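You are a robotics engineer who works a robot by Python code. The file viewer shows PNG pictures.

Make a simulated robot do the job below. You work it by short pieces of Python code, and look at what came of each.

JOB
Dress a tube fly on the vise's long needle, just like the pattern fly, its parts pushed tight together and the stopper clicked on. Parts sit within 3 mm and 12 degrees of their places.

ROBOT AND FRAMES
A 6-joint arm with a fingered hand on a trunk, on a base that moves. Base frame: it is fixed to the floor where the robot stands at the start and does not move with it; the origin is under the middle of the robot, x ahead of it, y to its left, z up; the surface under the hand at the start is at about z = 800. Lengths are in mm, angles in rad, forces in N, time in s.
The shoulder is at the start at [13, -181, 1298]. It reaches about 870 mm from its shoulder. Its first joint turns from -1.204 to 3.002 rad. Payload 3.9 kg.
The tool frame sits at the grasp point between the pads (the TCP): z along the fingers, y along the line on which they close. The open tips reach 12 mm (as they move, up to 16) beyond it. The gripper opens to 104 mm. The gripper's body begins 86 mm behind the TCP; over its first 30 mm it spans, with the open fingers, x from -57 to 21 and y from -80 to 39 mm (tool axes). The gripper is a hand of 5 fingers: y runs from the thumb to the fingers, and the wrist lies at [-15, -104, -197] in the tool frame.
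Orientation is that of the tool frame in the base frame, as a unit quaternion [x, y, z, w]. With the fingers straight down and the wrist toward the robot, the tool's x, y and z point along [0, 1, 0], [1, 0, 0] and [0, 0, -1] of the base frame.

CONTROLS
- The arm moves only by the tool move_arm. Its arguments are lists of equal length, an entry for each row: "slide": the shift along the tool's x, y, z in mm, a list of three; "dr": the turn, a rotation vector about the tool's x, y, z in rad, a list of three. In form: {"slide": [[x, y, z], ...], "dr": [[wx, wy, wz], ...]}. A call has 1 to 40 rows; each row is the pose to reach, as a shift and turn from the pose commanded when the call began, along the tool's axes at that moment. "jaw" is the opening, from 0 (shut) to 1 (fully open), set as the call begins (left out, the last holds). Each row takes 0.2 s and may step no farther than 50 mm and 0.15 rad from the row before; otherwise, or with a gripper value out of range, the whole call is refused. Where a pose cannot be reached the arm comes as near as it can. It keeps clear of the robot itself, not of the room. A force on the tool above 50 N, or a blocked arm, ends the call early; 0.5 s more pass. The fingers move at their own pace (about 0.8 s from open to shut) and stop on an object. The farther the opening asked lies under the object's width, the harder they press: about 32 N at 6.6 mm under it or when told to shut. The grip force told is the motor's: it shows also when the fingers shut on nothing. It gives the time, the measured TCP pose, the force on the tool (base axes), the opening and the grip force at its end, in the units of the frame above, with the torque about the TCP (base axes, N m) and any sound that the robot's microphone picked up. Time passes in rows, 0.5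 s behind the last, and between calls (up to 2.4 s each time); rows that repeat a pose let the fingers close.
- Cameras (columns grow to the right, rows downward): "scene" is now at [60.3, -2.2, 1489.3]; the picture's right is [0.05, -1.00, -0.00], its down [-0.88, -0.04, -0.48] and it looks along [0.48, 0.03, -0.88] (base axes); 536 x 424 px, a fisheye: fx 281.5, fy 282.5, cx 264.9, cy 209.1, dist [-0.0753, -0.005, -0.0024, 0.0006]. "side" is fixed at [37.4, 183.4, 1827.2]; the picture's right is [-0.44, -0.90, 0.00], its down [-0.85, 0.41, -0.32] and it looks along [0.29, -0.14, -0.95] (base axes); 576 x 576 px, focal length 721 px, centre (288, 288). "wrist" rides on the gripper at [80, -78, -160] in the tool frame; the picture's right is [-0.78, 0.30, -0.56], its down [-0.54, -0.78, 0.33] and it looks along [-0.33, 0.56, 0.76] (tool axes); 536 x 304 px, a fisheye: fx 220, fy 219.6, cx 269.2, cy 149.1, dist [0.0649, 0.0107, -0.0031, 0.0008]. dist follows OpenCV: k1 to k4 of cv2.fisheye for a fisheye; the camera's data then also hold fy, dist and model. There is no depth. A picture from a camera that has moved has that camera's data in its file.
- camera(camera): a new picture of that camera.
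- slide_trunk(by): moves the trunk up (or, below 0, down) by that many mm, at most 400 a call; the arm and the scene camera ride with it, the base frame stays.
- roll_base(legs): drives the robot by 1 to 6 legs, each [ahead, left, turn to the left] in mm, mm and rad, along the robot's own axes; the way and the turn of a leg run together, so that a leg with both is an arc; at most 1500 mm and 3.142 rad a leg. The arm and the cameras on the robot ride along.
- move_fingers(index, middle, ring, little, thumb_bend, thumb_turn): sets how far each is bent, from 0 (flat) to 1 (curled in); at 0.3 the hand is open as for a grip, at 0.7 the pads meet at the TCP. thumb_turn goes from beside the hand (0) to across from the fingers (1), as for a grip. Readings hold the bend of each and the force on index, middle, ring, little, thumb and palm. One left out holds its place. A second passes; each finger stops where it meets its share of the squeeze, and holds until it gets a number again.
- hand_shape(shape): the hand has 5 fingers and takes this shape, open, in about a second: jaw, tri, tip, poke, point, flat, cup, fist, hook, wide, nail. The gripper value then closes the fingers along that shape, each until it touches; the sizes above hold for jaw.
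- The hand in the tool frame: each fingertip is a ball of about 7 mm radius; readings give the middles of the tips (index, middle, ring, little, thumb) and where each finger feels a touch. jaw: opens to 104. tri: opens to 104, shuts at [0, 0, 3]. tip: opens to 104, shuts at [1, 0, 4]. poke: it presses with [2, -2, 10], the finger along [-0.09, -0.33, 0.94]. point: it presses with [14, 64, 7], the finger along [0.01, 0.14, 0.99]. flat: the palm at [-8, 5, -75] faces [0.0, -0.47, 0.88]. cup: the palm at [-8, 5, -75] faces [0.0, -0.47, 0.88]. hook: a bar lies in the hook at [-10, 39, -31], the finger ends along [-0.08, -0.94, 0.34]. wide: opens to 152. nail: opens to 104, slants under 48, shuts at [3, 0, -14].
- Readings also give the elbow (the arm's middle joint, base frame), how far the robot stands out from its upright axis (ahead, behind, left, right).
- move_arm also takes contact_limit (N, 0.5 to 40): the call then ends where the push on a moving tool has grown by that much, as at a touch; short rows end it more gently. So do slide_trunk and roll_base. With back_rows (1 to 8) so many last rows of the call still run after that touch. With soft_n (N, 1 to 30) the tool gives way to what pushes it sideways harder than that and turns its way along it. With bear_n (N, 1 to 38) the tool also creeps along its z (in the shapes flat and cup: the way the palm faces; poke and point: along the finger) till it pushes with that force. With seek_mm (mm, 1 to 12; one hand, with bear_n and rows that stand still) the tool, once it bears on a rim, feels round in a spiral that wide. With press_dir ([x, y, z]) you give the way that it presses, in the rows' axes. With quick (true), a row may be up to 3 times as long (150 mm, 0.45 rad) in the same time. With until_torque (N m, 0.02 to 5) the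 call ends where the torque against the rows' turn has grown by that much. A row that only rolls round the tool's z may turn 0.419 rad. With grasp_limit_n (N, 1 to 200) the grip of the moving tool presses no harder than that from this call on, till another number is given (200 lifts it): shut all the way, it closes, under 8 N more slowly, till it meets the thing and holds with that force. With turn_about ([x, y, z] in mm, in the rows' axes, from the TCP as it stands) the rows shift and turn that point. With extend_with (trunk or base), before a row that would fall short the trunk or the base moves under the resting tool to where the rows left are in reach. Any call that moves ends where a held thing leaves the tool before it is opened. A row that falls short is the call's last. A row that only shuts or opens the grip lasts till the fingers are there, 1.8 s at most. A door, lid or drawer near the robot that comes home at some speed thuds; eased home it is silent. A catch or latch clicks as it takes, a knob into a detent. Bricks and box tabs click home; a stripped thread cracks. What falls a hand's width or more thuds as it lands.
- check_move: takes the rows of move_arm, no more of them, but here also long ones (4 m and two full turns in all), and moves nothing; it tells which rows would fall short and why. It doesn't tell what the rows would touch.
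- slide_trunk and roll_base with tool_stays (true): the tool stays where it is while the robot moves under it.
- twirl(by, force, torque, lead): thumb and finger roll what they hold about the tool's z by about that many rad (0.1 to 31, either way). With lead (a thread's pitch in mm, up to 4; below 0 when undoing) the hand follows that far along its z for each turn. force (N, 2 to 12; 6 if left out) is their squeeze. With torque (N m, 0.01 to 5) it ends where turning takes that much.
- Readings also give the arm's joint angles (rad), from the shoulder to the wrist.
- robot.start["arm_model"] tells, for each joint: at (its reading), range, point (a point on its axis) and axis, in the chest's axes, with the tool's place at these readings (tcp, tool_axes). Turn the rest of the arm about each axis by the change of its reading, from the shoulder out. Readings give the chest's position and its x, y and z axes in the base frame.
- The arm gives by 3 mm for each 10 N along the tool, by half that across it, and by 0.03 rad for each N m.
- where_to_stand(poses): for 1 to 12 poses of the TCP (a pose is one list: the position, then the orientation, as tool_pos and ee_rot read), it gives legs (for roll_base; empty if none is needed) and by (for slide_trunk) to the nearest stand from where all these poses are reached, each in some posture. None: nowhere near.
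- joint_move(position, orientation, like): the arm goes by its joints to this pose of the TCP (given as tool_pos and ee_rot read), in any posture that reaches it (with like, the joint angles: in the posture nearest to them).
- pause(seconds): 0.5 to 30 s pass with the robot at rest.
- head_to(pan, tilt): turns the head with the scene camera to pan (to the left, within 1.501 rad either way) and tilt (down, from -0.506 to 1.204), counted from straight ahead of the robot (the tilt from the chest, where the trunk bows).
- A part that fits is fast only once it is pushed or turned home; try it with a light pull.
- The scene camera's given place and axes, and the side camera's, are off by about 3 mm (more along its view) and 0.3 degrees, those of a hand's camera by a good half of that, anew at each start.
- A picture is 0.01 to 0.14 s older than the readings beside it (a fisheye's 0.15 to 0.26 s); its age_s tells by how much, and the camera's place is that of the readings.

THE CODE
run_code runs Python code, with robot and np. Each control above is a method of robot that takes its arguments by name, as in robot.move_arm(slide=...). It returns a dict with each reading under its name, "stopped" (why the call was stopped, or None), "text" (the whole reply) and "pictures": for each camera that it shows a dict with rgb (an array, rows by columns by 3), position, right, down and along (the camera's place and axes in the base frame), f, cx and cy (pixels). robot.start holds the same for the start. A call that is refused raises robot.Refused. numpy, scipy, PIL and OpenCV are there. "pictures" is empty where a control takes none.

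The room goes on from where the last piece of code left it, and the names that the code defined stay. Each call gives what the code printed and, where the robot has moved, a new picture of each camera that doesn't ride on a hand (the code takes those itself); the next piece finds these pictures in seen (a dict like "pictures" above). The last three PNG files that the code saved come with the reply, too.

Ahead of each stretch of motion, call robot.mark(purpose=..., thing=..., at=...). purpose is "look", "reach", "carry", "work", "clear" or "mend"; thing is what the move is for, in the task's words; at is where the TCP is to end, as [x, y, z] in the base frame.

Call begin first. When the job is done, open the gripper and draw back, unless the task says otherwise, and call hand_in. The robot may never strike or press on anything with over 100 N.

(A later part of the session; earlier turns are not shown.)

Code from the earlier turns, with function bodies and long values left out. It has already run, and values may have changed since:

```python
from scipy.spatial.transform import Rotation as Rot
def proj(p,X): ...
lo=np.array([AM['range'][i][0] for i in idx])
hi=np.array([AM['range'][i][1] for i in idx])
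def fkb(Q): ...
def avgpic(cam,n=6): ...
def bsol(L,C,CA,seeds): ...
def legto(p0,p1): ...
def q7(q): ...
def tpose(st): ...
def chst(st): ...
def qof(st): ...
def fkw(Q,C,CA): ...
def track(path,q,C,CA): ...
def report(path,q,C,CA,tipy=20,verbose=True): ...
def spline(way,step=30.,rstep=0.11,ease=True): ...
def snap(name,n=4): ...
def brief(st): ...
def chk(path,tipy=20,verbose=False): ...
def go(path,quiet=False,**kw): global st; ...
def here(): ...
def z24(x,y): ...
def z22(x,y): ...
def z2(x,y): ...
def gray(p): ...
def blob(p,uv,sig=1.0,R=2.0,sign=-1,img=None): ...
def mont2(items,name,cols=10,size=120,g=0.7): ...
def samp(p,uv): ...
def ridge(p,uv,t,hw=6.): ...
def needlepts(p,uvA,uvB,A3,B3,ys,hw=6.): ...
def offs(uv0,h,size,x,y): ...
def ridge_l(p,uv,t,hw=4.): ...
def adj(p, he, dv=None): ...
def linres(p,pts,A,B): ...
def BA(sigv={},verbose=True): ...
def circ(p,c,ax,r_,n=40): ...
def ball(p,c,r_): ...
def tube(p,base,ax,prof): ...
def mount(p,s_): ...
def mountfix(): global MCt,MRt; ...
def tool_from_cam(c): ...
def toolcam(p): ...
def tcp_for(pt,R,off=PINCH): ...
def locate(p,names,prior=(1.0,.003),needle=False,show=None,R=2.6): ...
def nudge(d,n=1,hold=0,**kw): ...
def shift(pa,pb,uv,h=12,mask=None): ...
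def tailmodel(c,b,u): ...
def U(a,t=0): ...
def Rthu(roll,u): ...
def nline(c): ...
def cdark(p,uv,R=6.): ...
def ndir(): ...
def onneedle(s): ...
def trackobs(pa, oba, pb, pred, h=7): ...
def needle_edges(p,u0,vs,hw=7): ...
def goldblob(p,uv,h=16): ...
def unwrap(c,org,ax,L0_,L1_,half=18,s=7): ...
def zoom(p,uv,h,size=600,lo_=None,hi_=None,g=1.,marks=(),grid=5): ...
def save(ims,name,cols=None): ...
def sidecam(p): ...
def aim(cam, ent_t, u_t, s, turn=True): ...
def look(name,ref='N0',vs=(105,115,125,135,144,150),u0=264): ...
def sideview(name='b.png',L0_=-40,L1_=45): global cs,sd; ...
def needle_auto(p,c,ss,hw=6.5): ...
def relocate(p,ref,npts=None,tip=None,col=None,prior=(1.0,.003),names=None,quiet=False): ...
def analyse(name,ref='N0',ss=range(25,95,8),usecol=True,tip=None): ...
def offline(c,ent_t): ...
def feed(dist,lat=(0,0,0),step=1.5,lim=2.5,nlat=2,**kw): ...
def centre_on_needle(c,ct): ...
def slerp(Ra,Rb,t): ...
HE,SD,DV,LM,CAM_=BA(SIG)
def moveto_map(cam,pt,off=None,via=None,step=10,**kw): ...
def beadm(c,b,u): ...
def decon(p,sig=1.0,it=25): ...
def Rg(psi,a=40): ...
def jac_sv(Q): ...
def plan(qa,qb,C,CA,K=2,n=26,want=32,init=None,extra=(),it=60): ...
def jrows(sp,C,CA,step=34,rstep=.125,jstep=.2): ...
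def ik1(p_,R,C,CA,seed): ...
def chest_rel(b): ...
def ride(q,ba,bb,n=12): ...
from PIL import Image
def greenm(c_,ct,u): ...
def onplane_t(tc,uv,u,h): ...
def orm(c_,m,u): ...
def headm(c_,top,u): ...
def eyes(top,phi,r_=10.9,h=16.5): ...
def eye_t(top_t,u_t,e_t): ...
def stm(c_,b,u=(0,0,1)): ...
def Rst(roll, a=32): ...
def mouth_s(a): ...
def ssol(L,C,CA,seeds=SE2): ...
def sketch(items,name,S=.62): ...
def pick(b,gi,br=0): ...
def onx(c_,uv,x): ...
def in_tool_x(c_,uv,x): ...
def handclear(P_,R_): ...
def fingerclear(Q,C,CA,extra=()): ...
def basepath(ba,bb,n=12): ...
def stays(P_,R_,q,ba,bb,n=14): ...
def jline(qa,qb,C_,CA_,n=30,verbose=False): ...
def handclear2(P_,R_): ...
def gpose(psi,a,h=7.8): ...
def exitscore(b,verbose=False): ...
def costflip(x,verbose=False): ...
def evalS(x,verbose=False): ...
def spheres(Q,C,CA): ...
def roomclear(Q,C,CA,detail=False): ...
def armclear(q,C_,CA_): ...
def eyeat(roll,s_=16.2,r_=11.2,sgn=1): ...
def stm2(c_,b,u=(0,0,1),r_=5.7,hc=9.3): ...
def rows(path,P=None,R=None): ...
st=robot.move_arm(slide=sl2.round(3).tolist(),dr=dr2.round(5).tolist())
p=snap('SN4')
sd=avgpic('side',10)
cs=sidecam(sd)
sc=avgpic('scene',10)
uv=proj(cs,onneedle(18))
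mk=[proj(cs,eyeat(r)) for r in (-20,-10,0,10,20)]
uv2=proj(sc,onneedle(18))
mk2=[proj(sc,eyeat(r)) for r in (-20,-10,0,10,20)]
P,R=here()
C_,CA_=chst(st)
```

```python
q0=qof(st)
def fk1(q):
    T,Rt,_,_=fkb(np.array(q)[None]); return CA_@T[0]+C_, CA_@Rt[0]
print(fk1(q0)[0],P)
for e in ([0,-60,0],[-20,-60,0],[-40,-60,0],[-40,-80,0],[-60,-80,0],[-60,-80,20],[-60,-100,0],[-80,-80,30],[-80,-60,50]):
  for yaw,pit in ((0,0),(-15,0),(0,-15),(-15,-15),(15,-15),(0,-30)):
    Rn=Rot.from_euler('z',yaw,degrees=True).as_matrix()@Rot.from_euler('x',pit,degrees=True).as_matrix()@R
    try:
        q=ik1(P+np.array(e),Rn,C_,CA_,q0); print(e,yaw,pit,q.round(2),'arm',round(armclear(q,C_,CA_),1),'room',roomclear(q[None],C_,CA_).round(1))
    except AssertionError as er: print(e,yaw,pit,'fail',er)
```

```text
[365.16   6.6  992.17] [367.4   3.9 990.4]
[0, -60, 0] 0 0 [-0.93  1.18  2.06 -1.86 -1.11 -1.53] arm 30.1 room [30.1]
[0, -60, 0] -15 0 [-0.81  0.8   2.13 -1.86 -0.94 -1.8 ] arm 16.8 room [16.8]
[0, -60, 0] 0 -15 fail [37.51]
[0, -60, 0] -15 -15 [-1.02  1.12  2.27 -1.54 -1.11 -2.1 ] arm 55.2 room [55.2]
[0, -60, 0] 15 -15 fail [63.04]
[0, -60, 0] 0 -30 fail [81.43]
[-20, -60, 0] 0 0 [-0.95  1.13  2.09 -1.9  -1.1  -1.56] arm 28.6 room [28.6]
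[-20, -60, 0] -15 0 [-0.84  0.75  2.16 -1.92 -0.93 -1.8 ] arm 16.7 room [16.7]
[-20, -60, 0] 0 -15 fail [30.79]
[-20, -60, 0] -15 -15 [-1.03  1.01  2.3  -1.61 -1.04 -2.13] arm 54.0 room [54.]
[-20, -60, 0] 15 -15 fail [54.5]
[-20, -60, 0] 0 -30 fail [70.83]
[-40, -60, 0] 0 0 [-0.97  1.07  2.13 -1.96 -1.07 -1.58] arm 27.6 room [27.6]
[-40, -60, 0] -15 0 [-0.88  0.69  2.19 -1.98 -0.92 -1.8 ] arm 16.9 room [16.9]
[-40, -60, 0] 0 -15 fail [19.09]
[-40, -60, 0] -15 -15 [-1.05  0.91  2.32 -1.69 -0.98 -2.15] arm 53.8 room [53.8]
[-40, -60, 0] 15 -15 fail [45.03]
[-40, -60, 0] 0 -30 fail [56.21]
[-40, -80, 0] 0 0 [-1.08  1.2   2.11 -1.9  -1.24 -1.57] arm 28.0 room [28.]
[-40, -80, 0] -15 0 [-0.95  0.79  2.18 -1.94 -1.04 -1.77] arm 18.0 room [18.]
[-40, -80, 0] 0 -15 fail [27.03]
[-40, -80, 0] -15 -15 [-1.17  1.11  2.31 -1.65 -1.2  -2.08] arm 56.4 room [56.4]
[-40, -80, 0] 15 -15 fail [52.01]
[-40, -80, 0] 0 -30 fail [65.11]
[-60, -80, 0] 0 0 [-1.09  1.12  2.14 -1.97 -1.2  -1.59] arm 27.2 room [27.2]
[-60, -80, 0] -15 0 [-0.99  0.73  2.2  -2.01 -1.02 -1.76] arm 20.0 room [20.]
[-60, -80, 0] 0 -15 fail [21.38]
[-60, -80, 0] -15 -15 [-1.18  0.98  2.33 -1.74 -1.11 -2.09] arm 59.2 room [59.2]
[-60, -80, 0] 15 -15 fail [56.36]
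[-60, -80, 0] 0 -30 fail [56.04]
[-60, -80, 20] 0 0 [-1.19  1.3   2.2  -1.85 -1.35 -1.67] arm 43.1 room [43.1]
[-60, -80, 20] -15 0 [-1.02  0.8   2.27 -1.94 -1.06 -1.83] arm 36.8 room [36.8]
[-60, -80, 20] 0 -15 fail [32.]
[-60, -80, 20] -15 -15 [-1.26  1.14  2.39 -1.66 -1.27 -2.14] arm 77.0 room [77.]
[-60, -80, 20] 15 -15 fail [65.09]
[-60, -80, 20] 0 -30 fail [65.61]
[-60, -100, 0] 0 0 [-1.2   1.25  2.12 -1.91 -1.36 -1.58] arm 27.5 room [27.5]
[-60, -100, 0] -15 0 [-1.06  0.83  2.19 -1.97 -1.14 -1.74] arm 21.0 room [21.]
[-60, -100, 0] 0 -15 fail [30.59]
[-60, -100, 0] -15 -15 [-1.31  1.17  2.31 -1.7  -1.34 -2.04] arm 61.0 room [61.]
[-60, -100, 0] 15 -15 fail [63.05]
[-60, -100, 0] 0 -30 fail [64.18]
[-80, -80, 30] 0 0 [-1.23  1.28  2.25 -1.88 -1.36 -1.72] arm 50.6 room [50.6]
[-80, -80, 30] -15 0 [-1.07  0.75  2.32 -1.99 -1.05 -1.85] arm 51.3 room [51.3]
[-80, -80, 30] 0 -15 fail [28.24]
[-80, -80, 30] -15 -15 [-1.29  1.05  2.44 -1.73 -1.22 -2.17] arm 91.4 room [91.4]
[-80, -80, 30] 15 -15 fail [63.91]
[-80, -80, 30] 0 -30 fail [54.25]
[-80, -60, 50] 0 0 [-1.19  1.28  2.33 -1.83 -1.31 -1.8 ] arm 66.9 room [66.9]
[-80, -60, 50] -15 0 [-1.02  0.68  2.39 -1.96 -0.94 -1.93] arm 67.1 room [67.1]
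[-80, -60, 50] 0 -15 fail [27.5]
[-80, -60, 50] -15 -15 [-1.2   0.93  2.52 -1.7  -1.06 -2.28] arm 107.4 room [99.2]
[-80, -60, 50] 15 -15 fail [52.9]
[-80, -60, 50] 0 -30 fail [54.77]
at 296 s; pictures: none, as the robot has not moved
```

```python
P,R=here()
Rn=Rot.from_euler('z',-14,degrees=True).as_matrix()@R
n_=ndir()
path=[(P-n_*0.3,R),(P-n_*1.0,R),(P-n_*3.5,R),(P-n_*10,R),(P-n_*20,R)]
Rm=Rot.from_euler('z',-3,degrees=True).as_matrix()@R
path+=spline([(P-n_*20,R),(P+np.array([-4,-42,7]),Rm),(P+np.array([-45,-80,42]),Rn)],step=20,ease=False)
q=qof(st)
for p_,r_ in path:
    q=ik1(p_,r_,C_,CA_,q); print((p_-P).round(0),q.round(2),round(armclear(q,C_,CA_),1))
cm=robot.check_move(**rows(path,P,R)); print(cm['text'] if isinstance(cm,dict) else cm)
```

```text
[ 0. -0. -0.] [-0.65  0.84  2.08 -2.03 -0.7  -1.57] 27.7
[ 0. -1. -0.] [-0.65  0.84  2.08 -2.03 -0.7  -1.57] 28.1
[ 0. -3. -0.] [-0.66  0.85  2.08 -2.02 -0.72 -1.57] 28.2
[  0. -10.  -0.] [-0.68  0.89  2.08 -2.   -0.76 -1.56] 28.4
[  0. -20.  -0.] [-0.73  0.94  2.08 -1.97 -0.82 -1.56] 28.7
[ -3. -37.   5.] [-0.81  1.01  2.1  -1.9  -0.93 -1.61] 31.0
[ -8. -51.  12.] [-0.88  1.05  2.14 -1.84 -1.03 -1.67] 34.7
[-17. -63.  20.] [-0.96  1.07  2.19 -1.79 -1.12 -1.74] 39.8
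[-29. -73.  30.] [-1.02  1.07  2.24 -1.77 -1.18 -1.81] 46.5
[-45. -80.  42.] [-1.06  1.    2.31 -1.79 -1.2  -1.89] 54.9
every row is in reach
fingertips at the last pose, as now bent (base frame): [[328.0, -91.0, 1027.0], [303.0, -115.0, 999.0], [299.0, -113.0, 981.0], [295.0, -112.0, 969.0], [305.0, -87.0, 1030.0]]
at 296 s; pictures: scene, side
```

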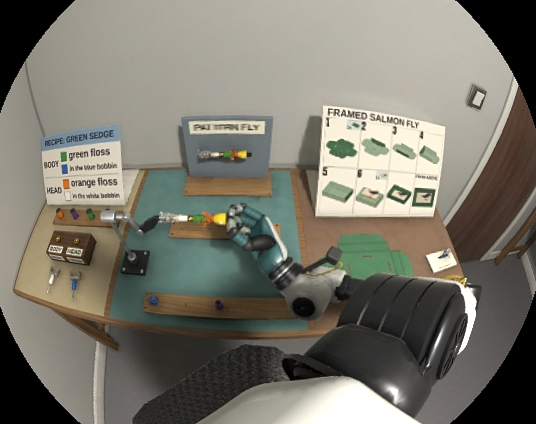

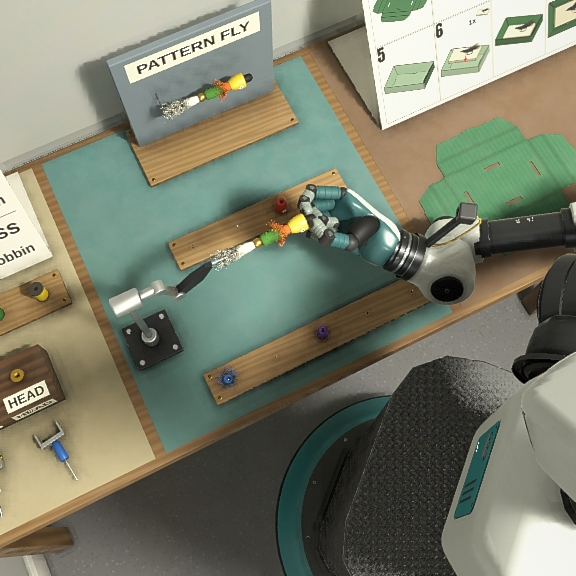

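```python
robot.mark(purpose='clear',thing='stopper',at=path[-1][0].round(1).tolist())
go(path,jaw=0.22)
p=snap('END',6)
sideview('b.png',-125,25)
c=adj(p,HE)
uv=proj(c,onneedle(30)); print(uv)
save([zoom(p,uv,40,size=800)],'a.png')
```

```text
{'stopped': None, 'time': 299.2, 'tool_pos': [321.7, -76.9, 1031.9], 'ee_rot': [0.437, 0.248, 0.655, -0.565], 'force': [0.2, 0.9, -0.3], 'moment': [0.02, -0.02, -0.05], 'grip_width': 23.1, 'grip_force': 0.1, 'finger forces': [0.1, 0.1, 0.0, 0.0, 0.0, 0.1]}
  tips [2.5, 19.2, -14.3] [3.3, -18.8, -15.3] q [-1.052, 0.977, 0.0, 2.313, -1.805, -1.175, -1.899] trunk [-288.0, 169.0]
   joints allow a turn about the tool's z of : [0.175, -1.745]
  err [-0.7 -0.8 -0.5] [-0.09 -0.68 -0.05]
[296.04 213.95]
at 299 s; pictures: scene, side, b.png, a.png
```

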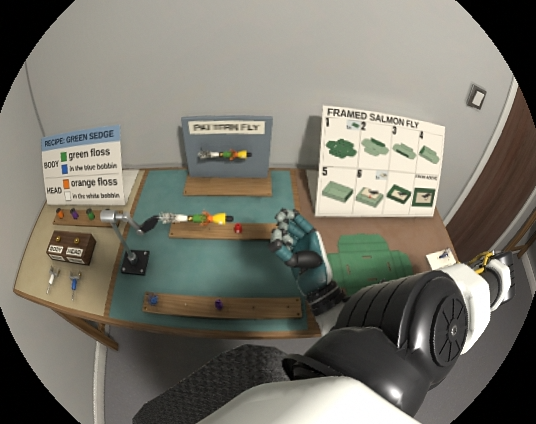

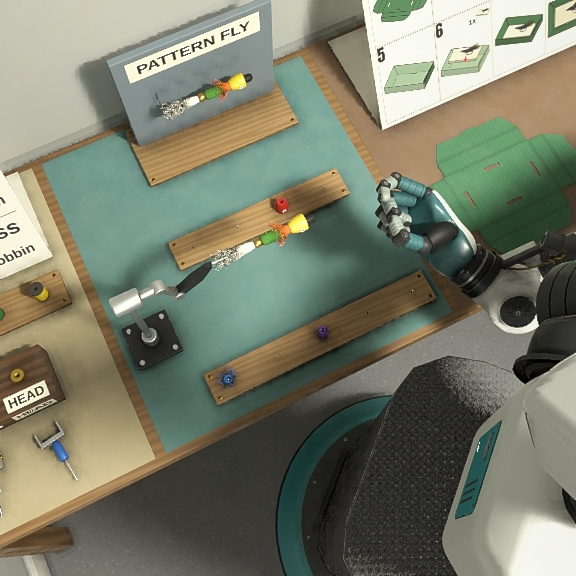

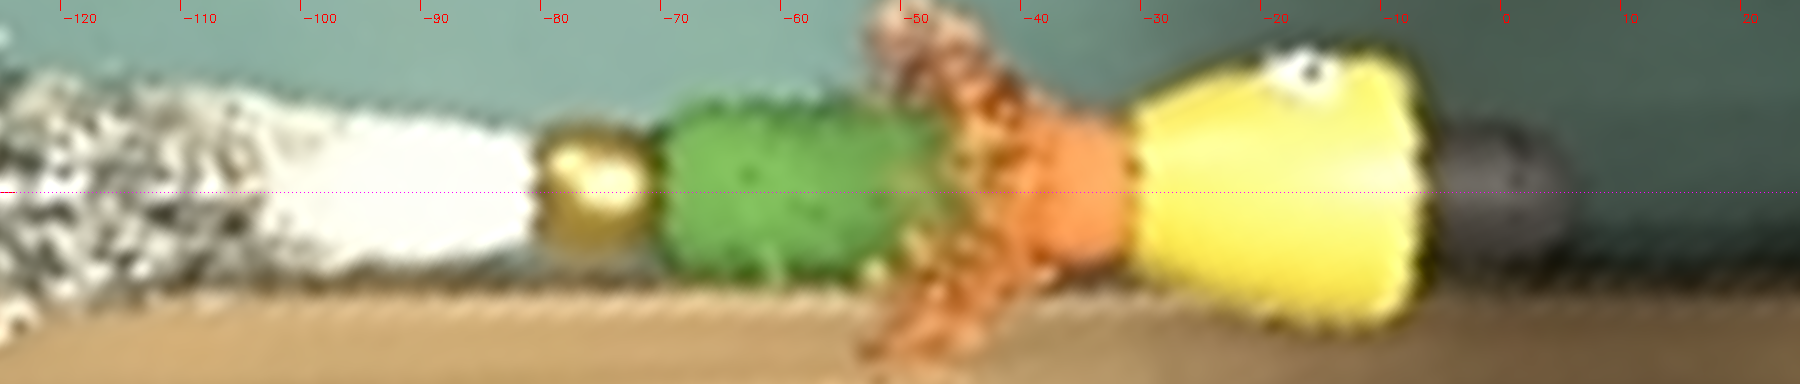

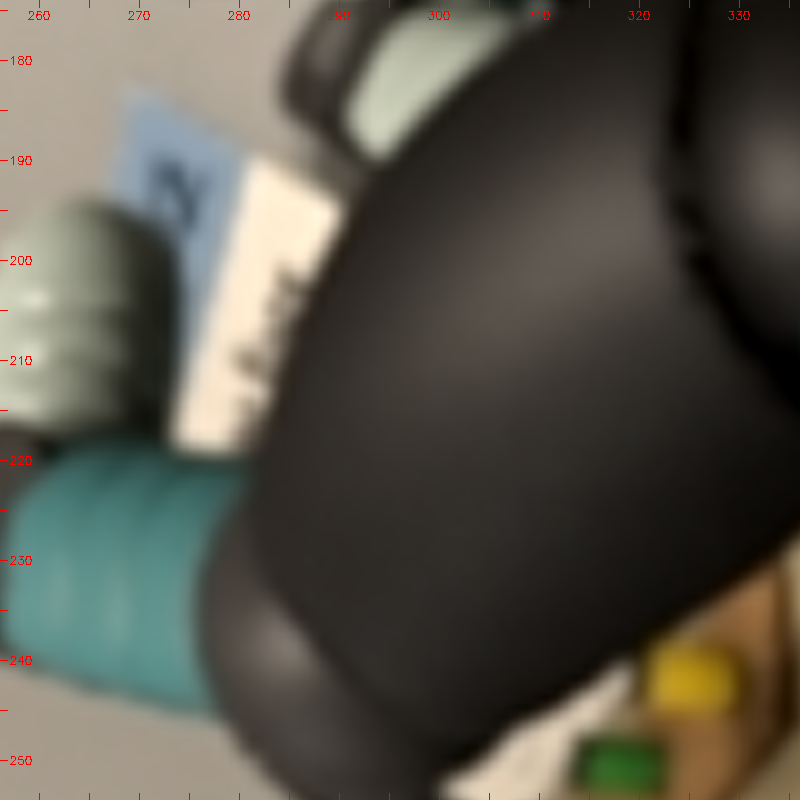

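```python
sd=avgpic('side',12); cs=sidecam(sd)
a=unwrap(cs,LM['tip'],-ndir(),-150,20,half=18,s=9)
ptip=LM['peye']+np.array([11.2,-16.2,0])
b=unwrap(cs,ptip,np.array([0,-1.,0]),-150,20,half=18,s=9)
Image.fromarray(np.vstack([a,b])).save('b.png')
sc=avgpic('scene',12)
u1=proj(cs,onneedle(18)); u2=proj(cs,ptip+np.array([0,18,0]))
mk=[proj(cs,eyeat(r)) for r in (-24,-12,0,12,24)]
print(mk)
g=sd['f32'][226:234,299:308].mean(2); print(g.round(0))
print(sd['f32'][226:234,299:308,0].round(0))
save([zoom(sd,u1,16,size=560,marks=mk),zoom(sd,u2,16,size=560),zoom(sc,proj(sc,onneedle(18))+[-3,-2],14,size=560),zoom(sc,proj(sc,ptip+np.array([0,18,0]))+[-3,-2],14,size=560)],'a.png',cols=2)
```

```text
[array([302.96, 231.03]), array([303.24, 230.81]), array([303.37, 230.24]), array([303.32, 229.35]), array([303.11, 228.17])]
[[215. 215. 214. 214. 212. 210. 208. 209. 215.]
 [214. 213. 212. 211. 211. 208. 205. 204. 212.]
 [209. 209. 209. 216. 229. 223. 204. 204. 208.]
 [204. 204. 201. 237. 238. 237. 207. 196. 148.]
 [199. 197. 236. 242. 127. 235. 146.  79.  68.]
 [196. 209. 243. 250. 239. 108.  68.  67.  72.]
 [107.  85. 145.  96.  93.  71.  75.  78.  77.]
 [ 76.  75.  84.  77.  79.  80.  80.  80.  79.]]
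[[252. 252. 252. 253. 252. 252. 252. 254. 255.]
 [254. 253. 253. 249. 249. 249. 251. 253. 255.]
 [253. 252. 247. 248. 255. 255. 248. 252. 249.]
 [252. 248. 234. 255. 255. 255. 240. 233. 177.]
 [249. 236. 255. 254. 135. 246. 163.  97.  79.]
 [238. 238. 255. 255. 241. 110.  71.  69.  70.]
 [131.  99. 150.  96.  90.  67.  70.  72.  70.]
 [ 80.  74.  80.  71.  72.  73.  72.  72.  71.]]
at 299 s; pictures: b.png, a.png
```

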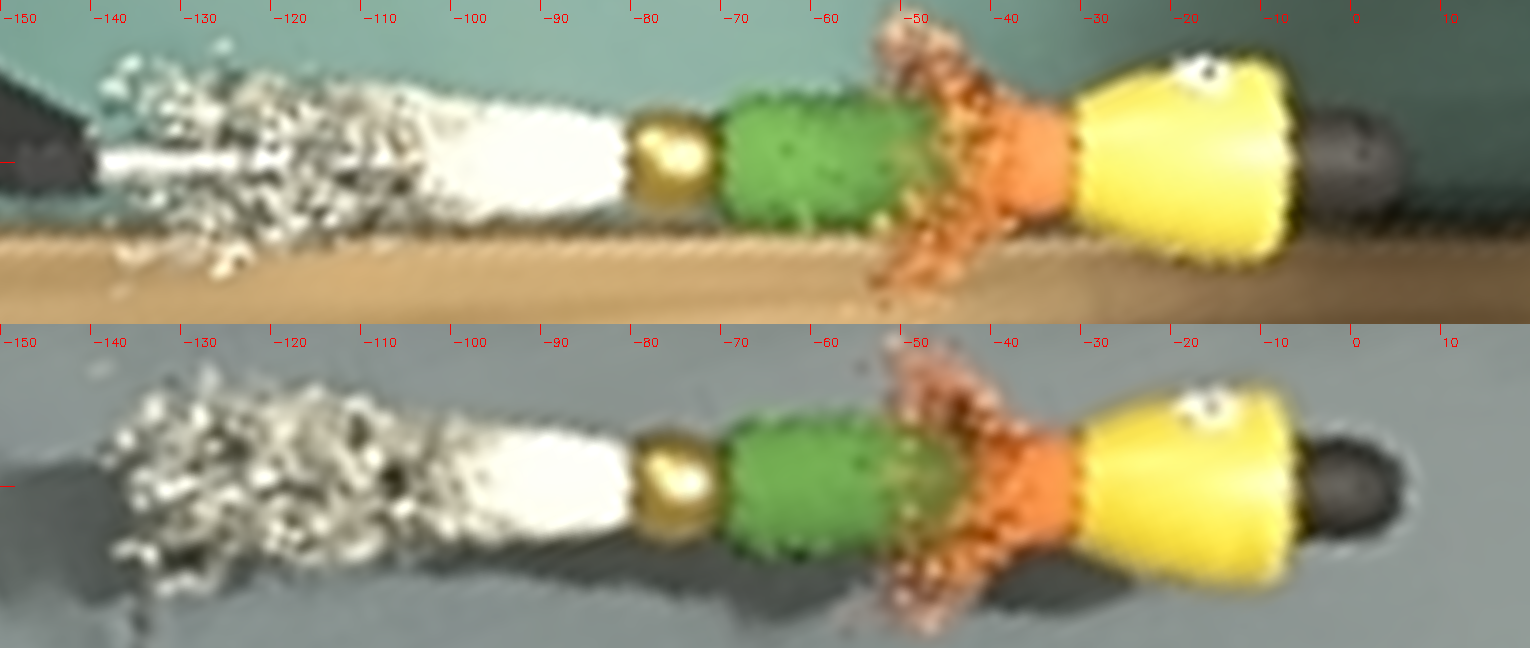

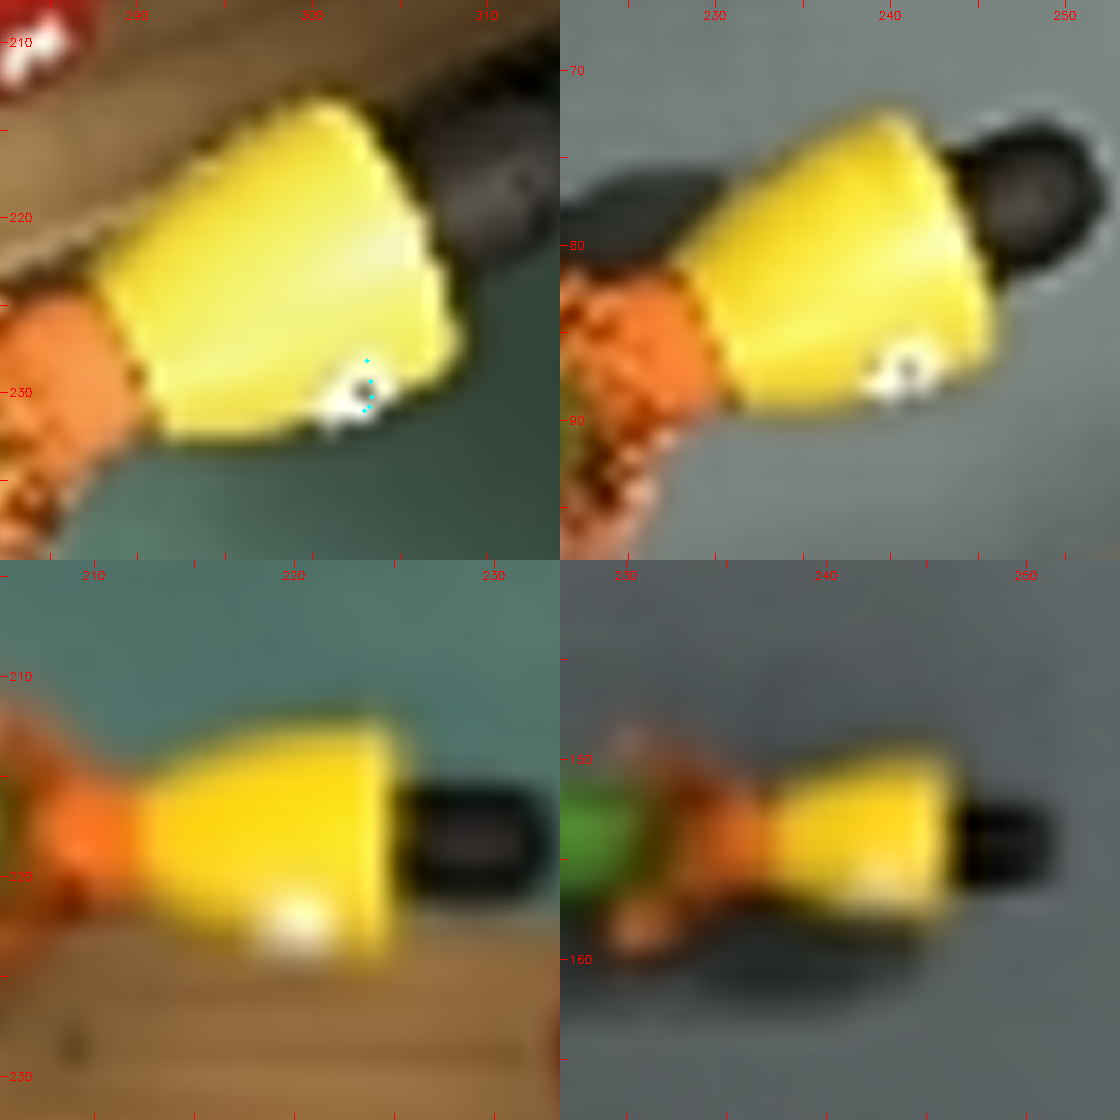

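```python
P,R=here(); C_,CA_=chst(st)
Rn=Rot.from_euler('z',-8,degrees=True).as_matrix()@R
path=spline([(P,R),(P+np.array([-35,-15,25]),Rn)],step=14)
q=qof(st); ok=True
for p_,r_ in path:
    q=ik1(p_,r_,C_,CA_,q); print((p_-P).round(0),q.round(2),round(armclear(q,C_,CA_),1))
cm=robot.check_move(**rows(path,P,R)); print(cm['text'])
if cm['text'].startswith('every row is in reach'):
    robot.mark(purpose='clear',thing='tube fly',at=path[-1][0].round(1).tolist())
    go(path,jaw=1.0)
    sideview('b.png',-125,25)
```

```text
[-7. -3.  5.] [-1.08  0.96  2.33 -1.81 -1.2  -1.92] 57.5
[-18.  -8.  12.] [-1.1   0.89  2.37 -1.84 -1.18 -1.96] 66.0
[-28. -12.  20.] [-1.12  0.81  2.41 -1.87 -1.17 -1.99] 76.8
[-35. -15.  25.] [-1.14  0.76  2.43 -1.9  -1.15 -2.01] 85.2
every row is in reach
fingertips at the last pose, as now bent (base frame): [[299.0, -111.0, 1049.0], [266.0, -122.0, 1028.0], [260.0, -119.0, 1010.0], [256.0, -117.0, 998.0], [264.0, -98.0, 1056.0]]
{'stopped': None, 'time': 300.4, 'tool_pos': [287.8, -91.5, 1057.4], 'ee_rot': [0.454, 0.216, 0.691, -0.52], 'force': [-0.9, 0.3, -0.7], 'moment': [-0.01, -0.02, -0.01], 'grip_width': 101.6, 'grip_force': 0.1, 'finger forces': [0.0, 0.0, 0.0, 0.0, 0.0, 0.0]}
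  tips [0.2, 57.6, 2.5] [-0.4, -59.4, 0.8] q [-1.127, 0.728, 0.0, 2.447, -1.904, -1.114, -2.021] trunk [-288.0, 169.0]
   joints allow a turn about the tool's z of : [0.0, -1.396]
  err [1.1 0.4 0.5] [0.09 0.26 0.21]
at 300 s; pictures: scene, side, b.png
```

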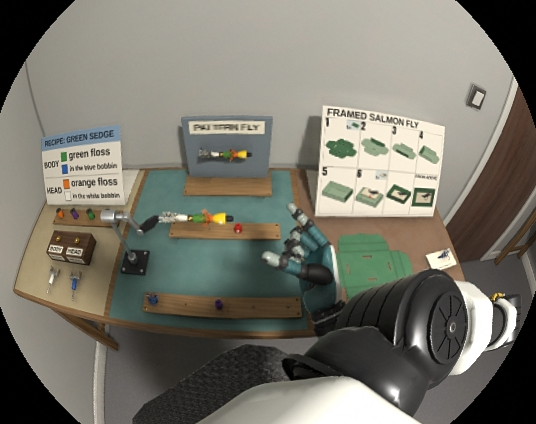

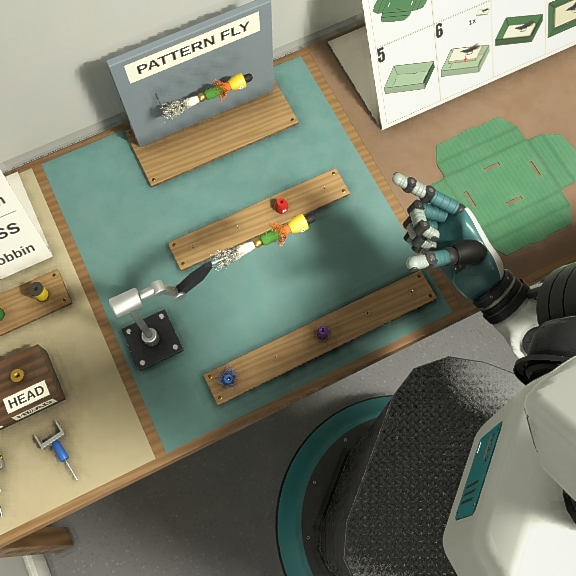

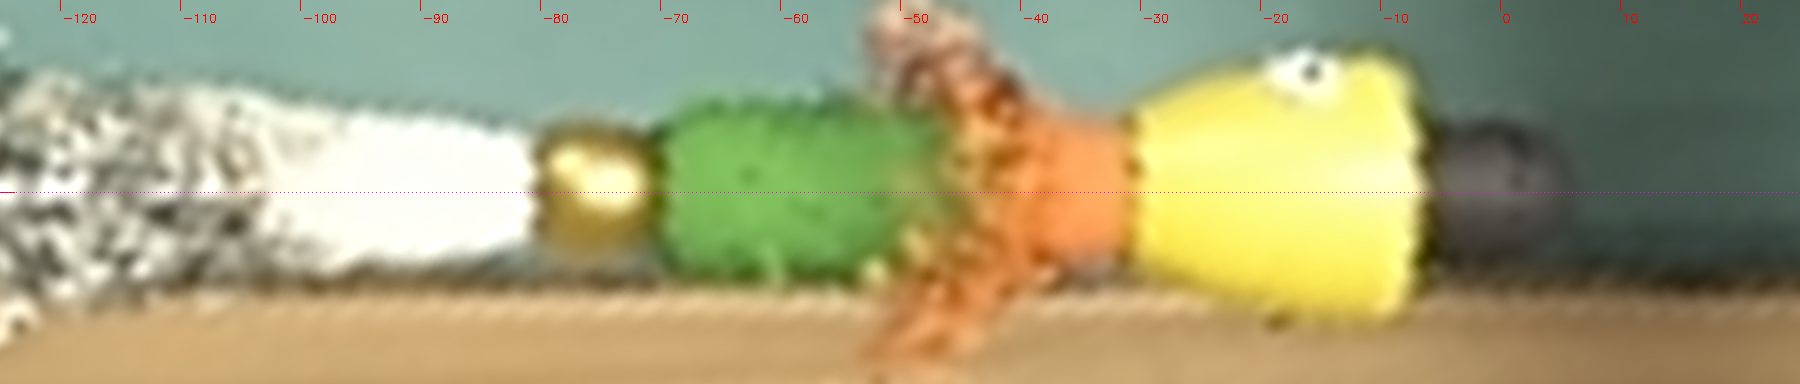

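Request:
hand_in()

```text
Handed in.
```

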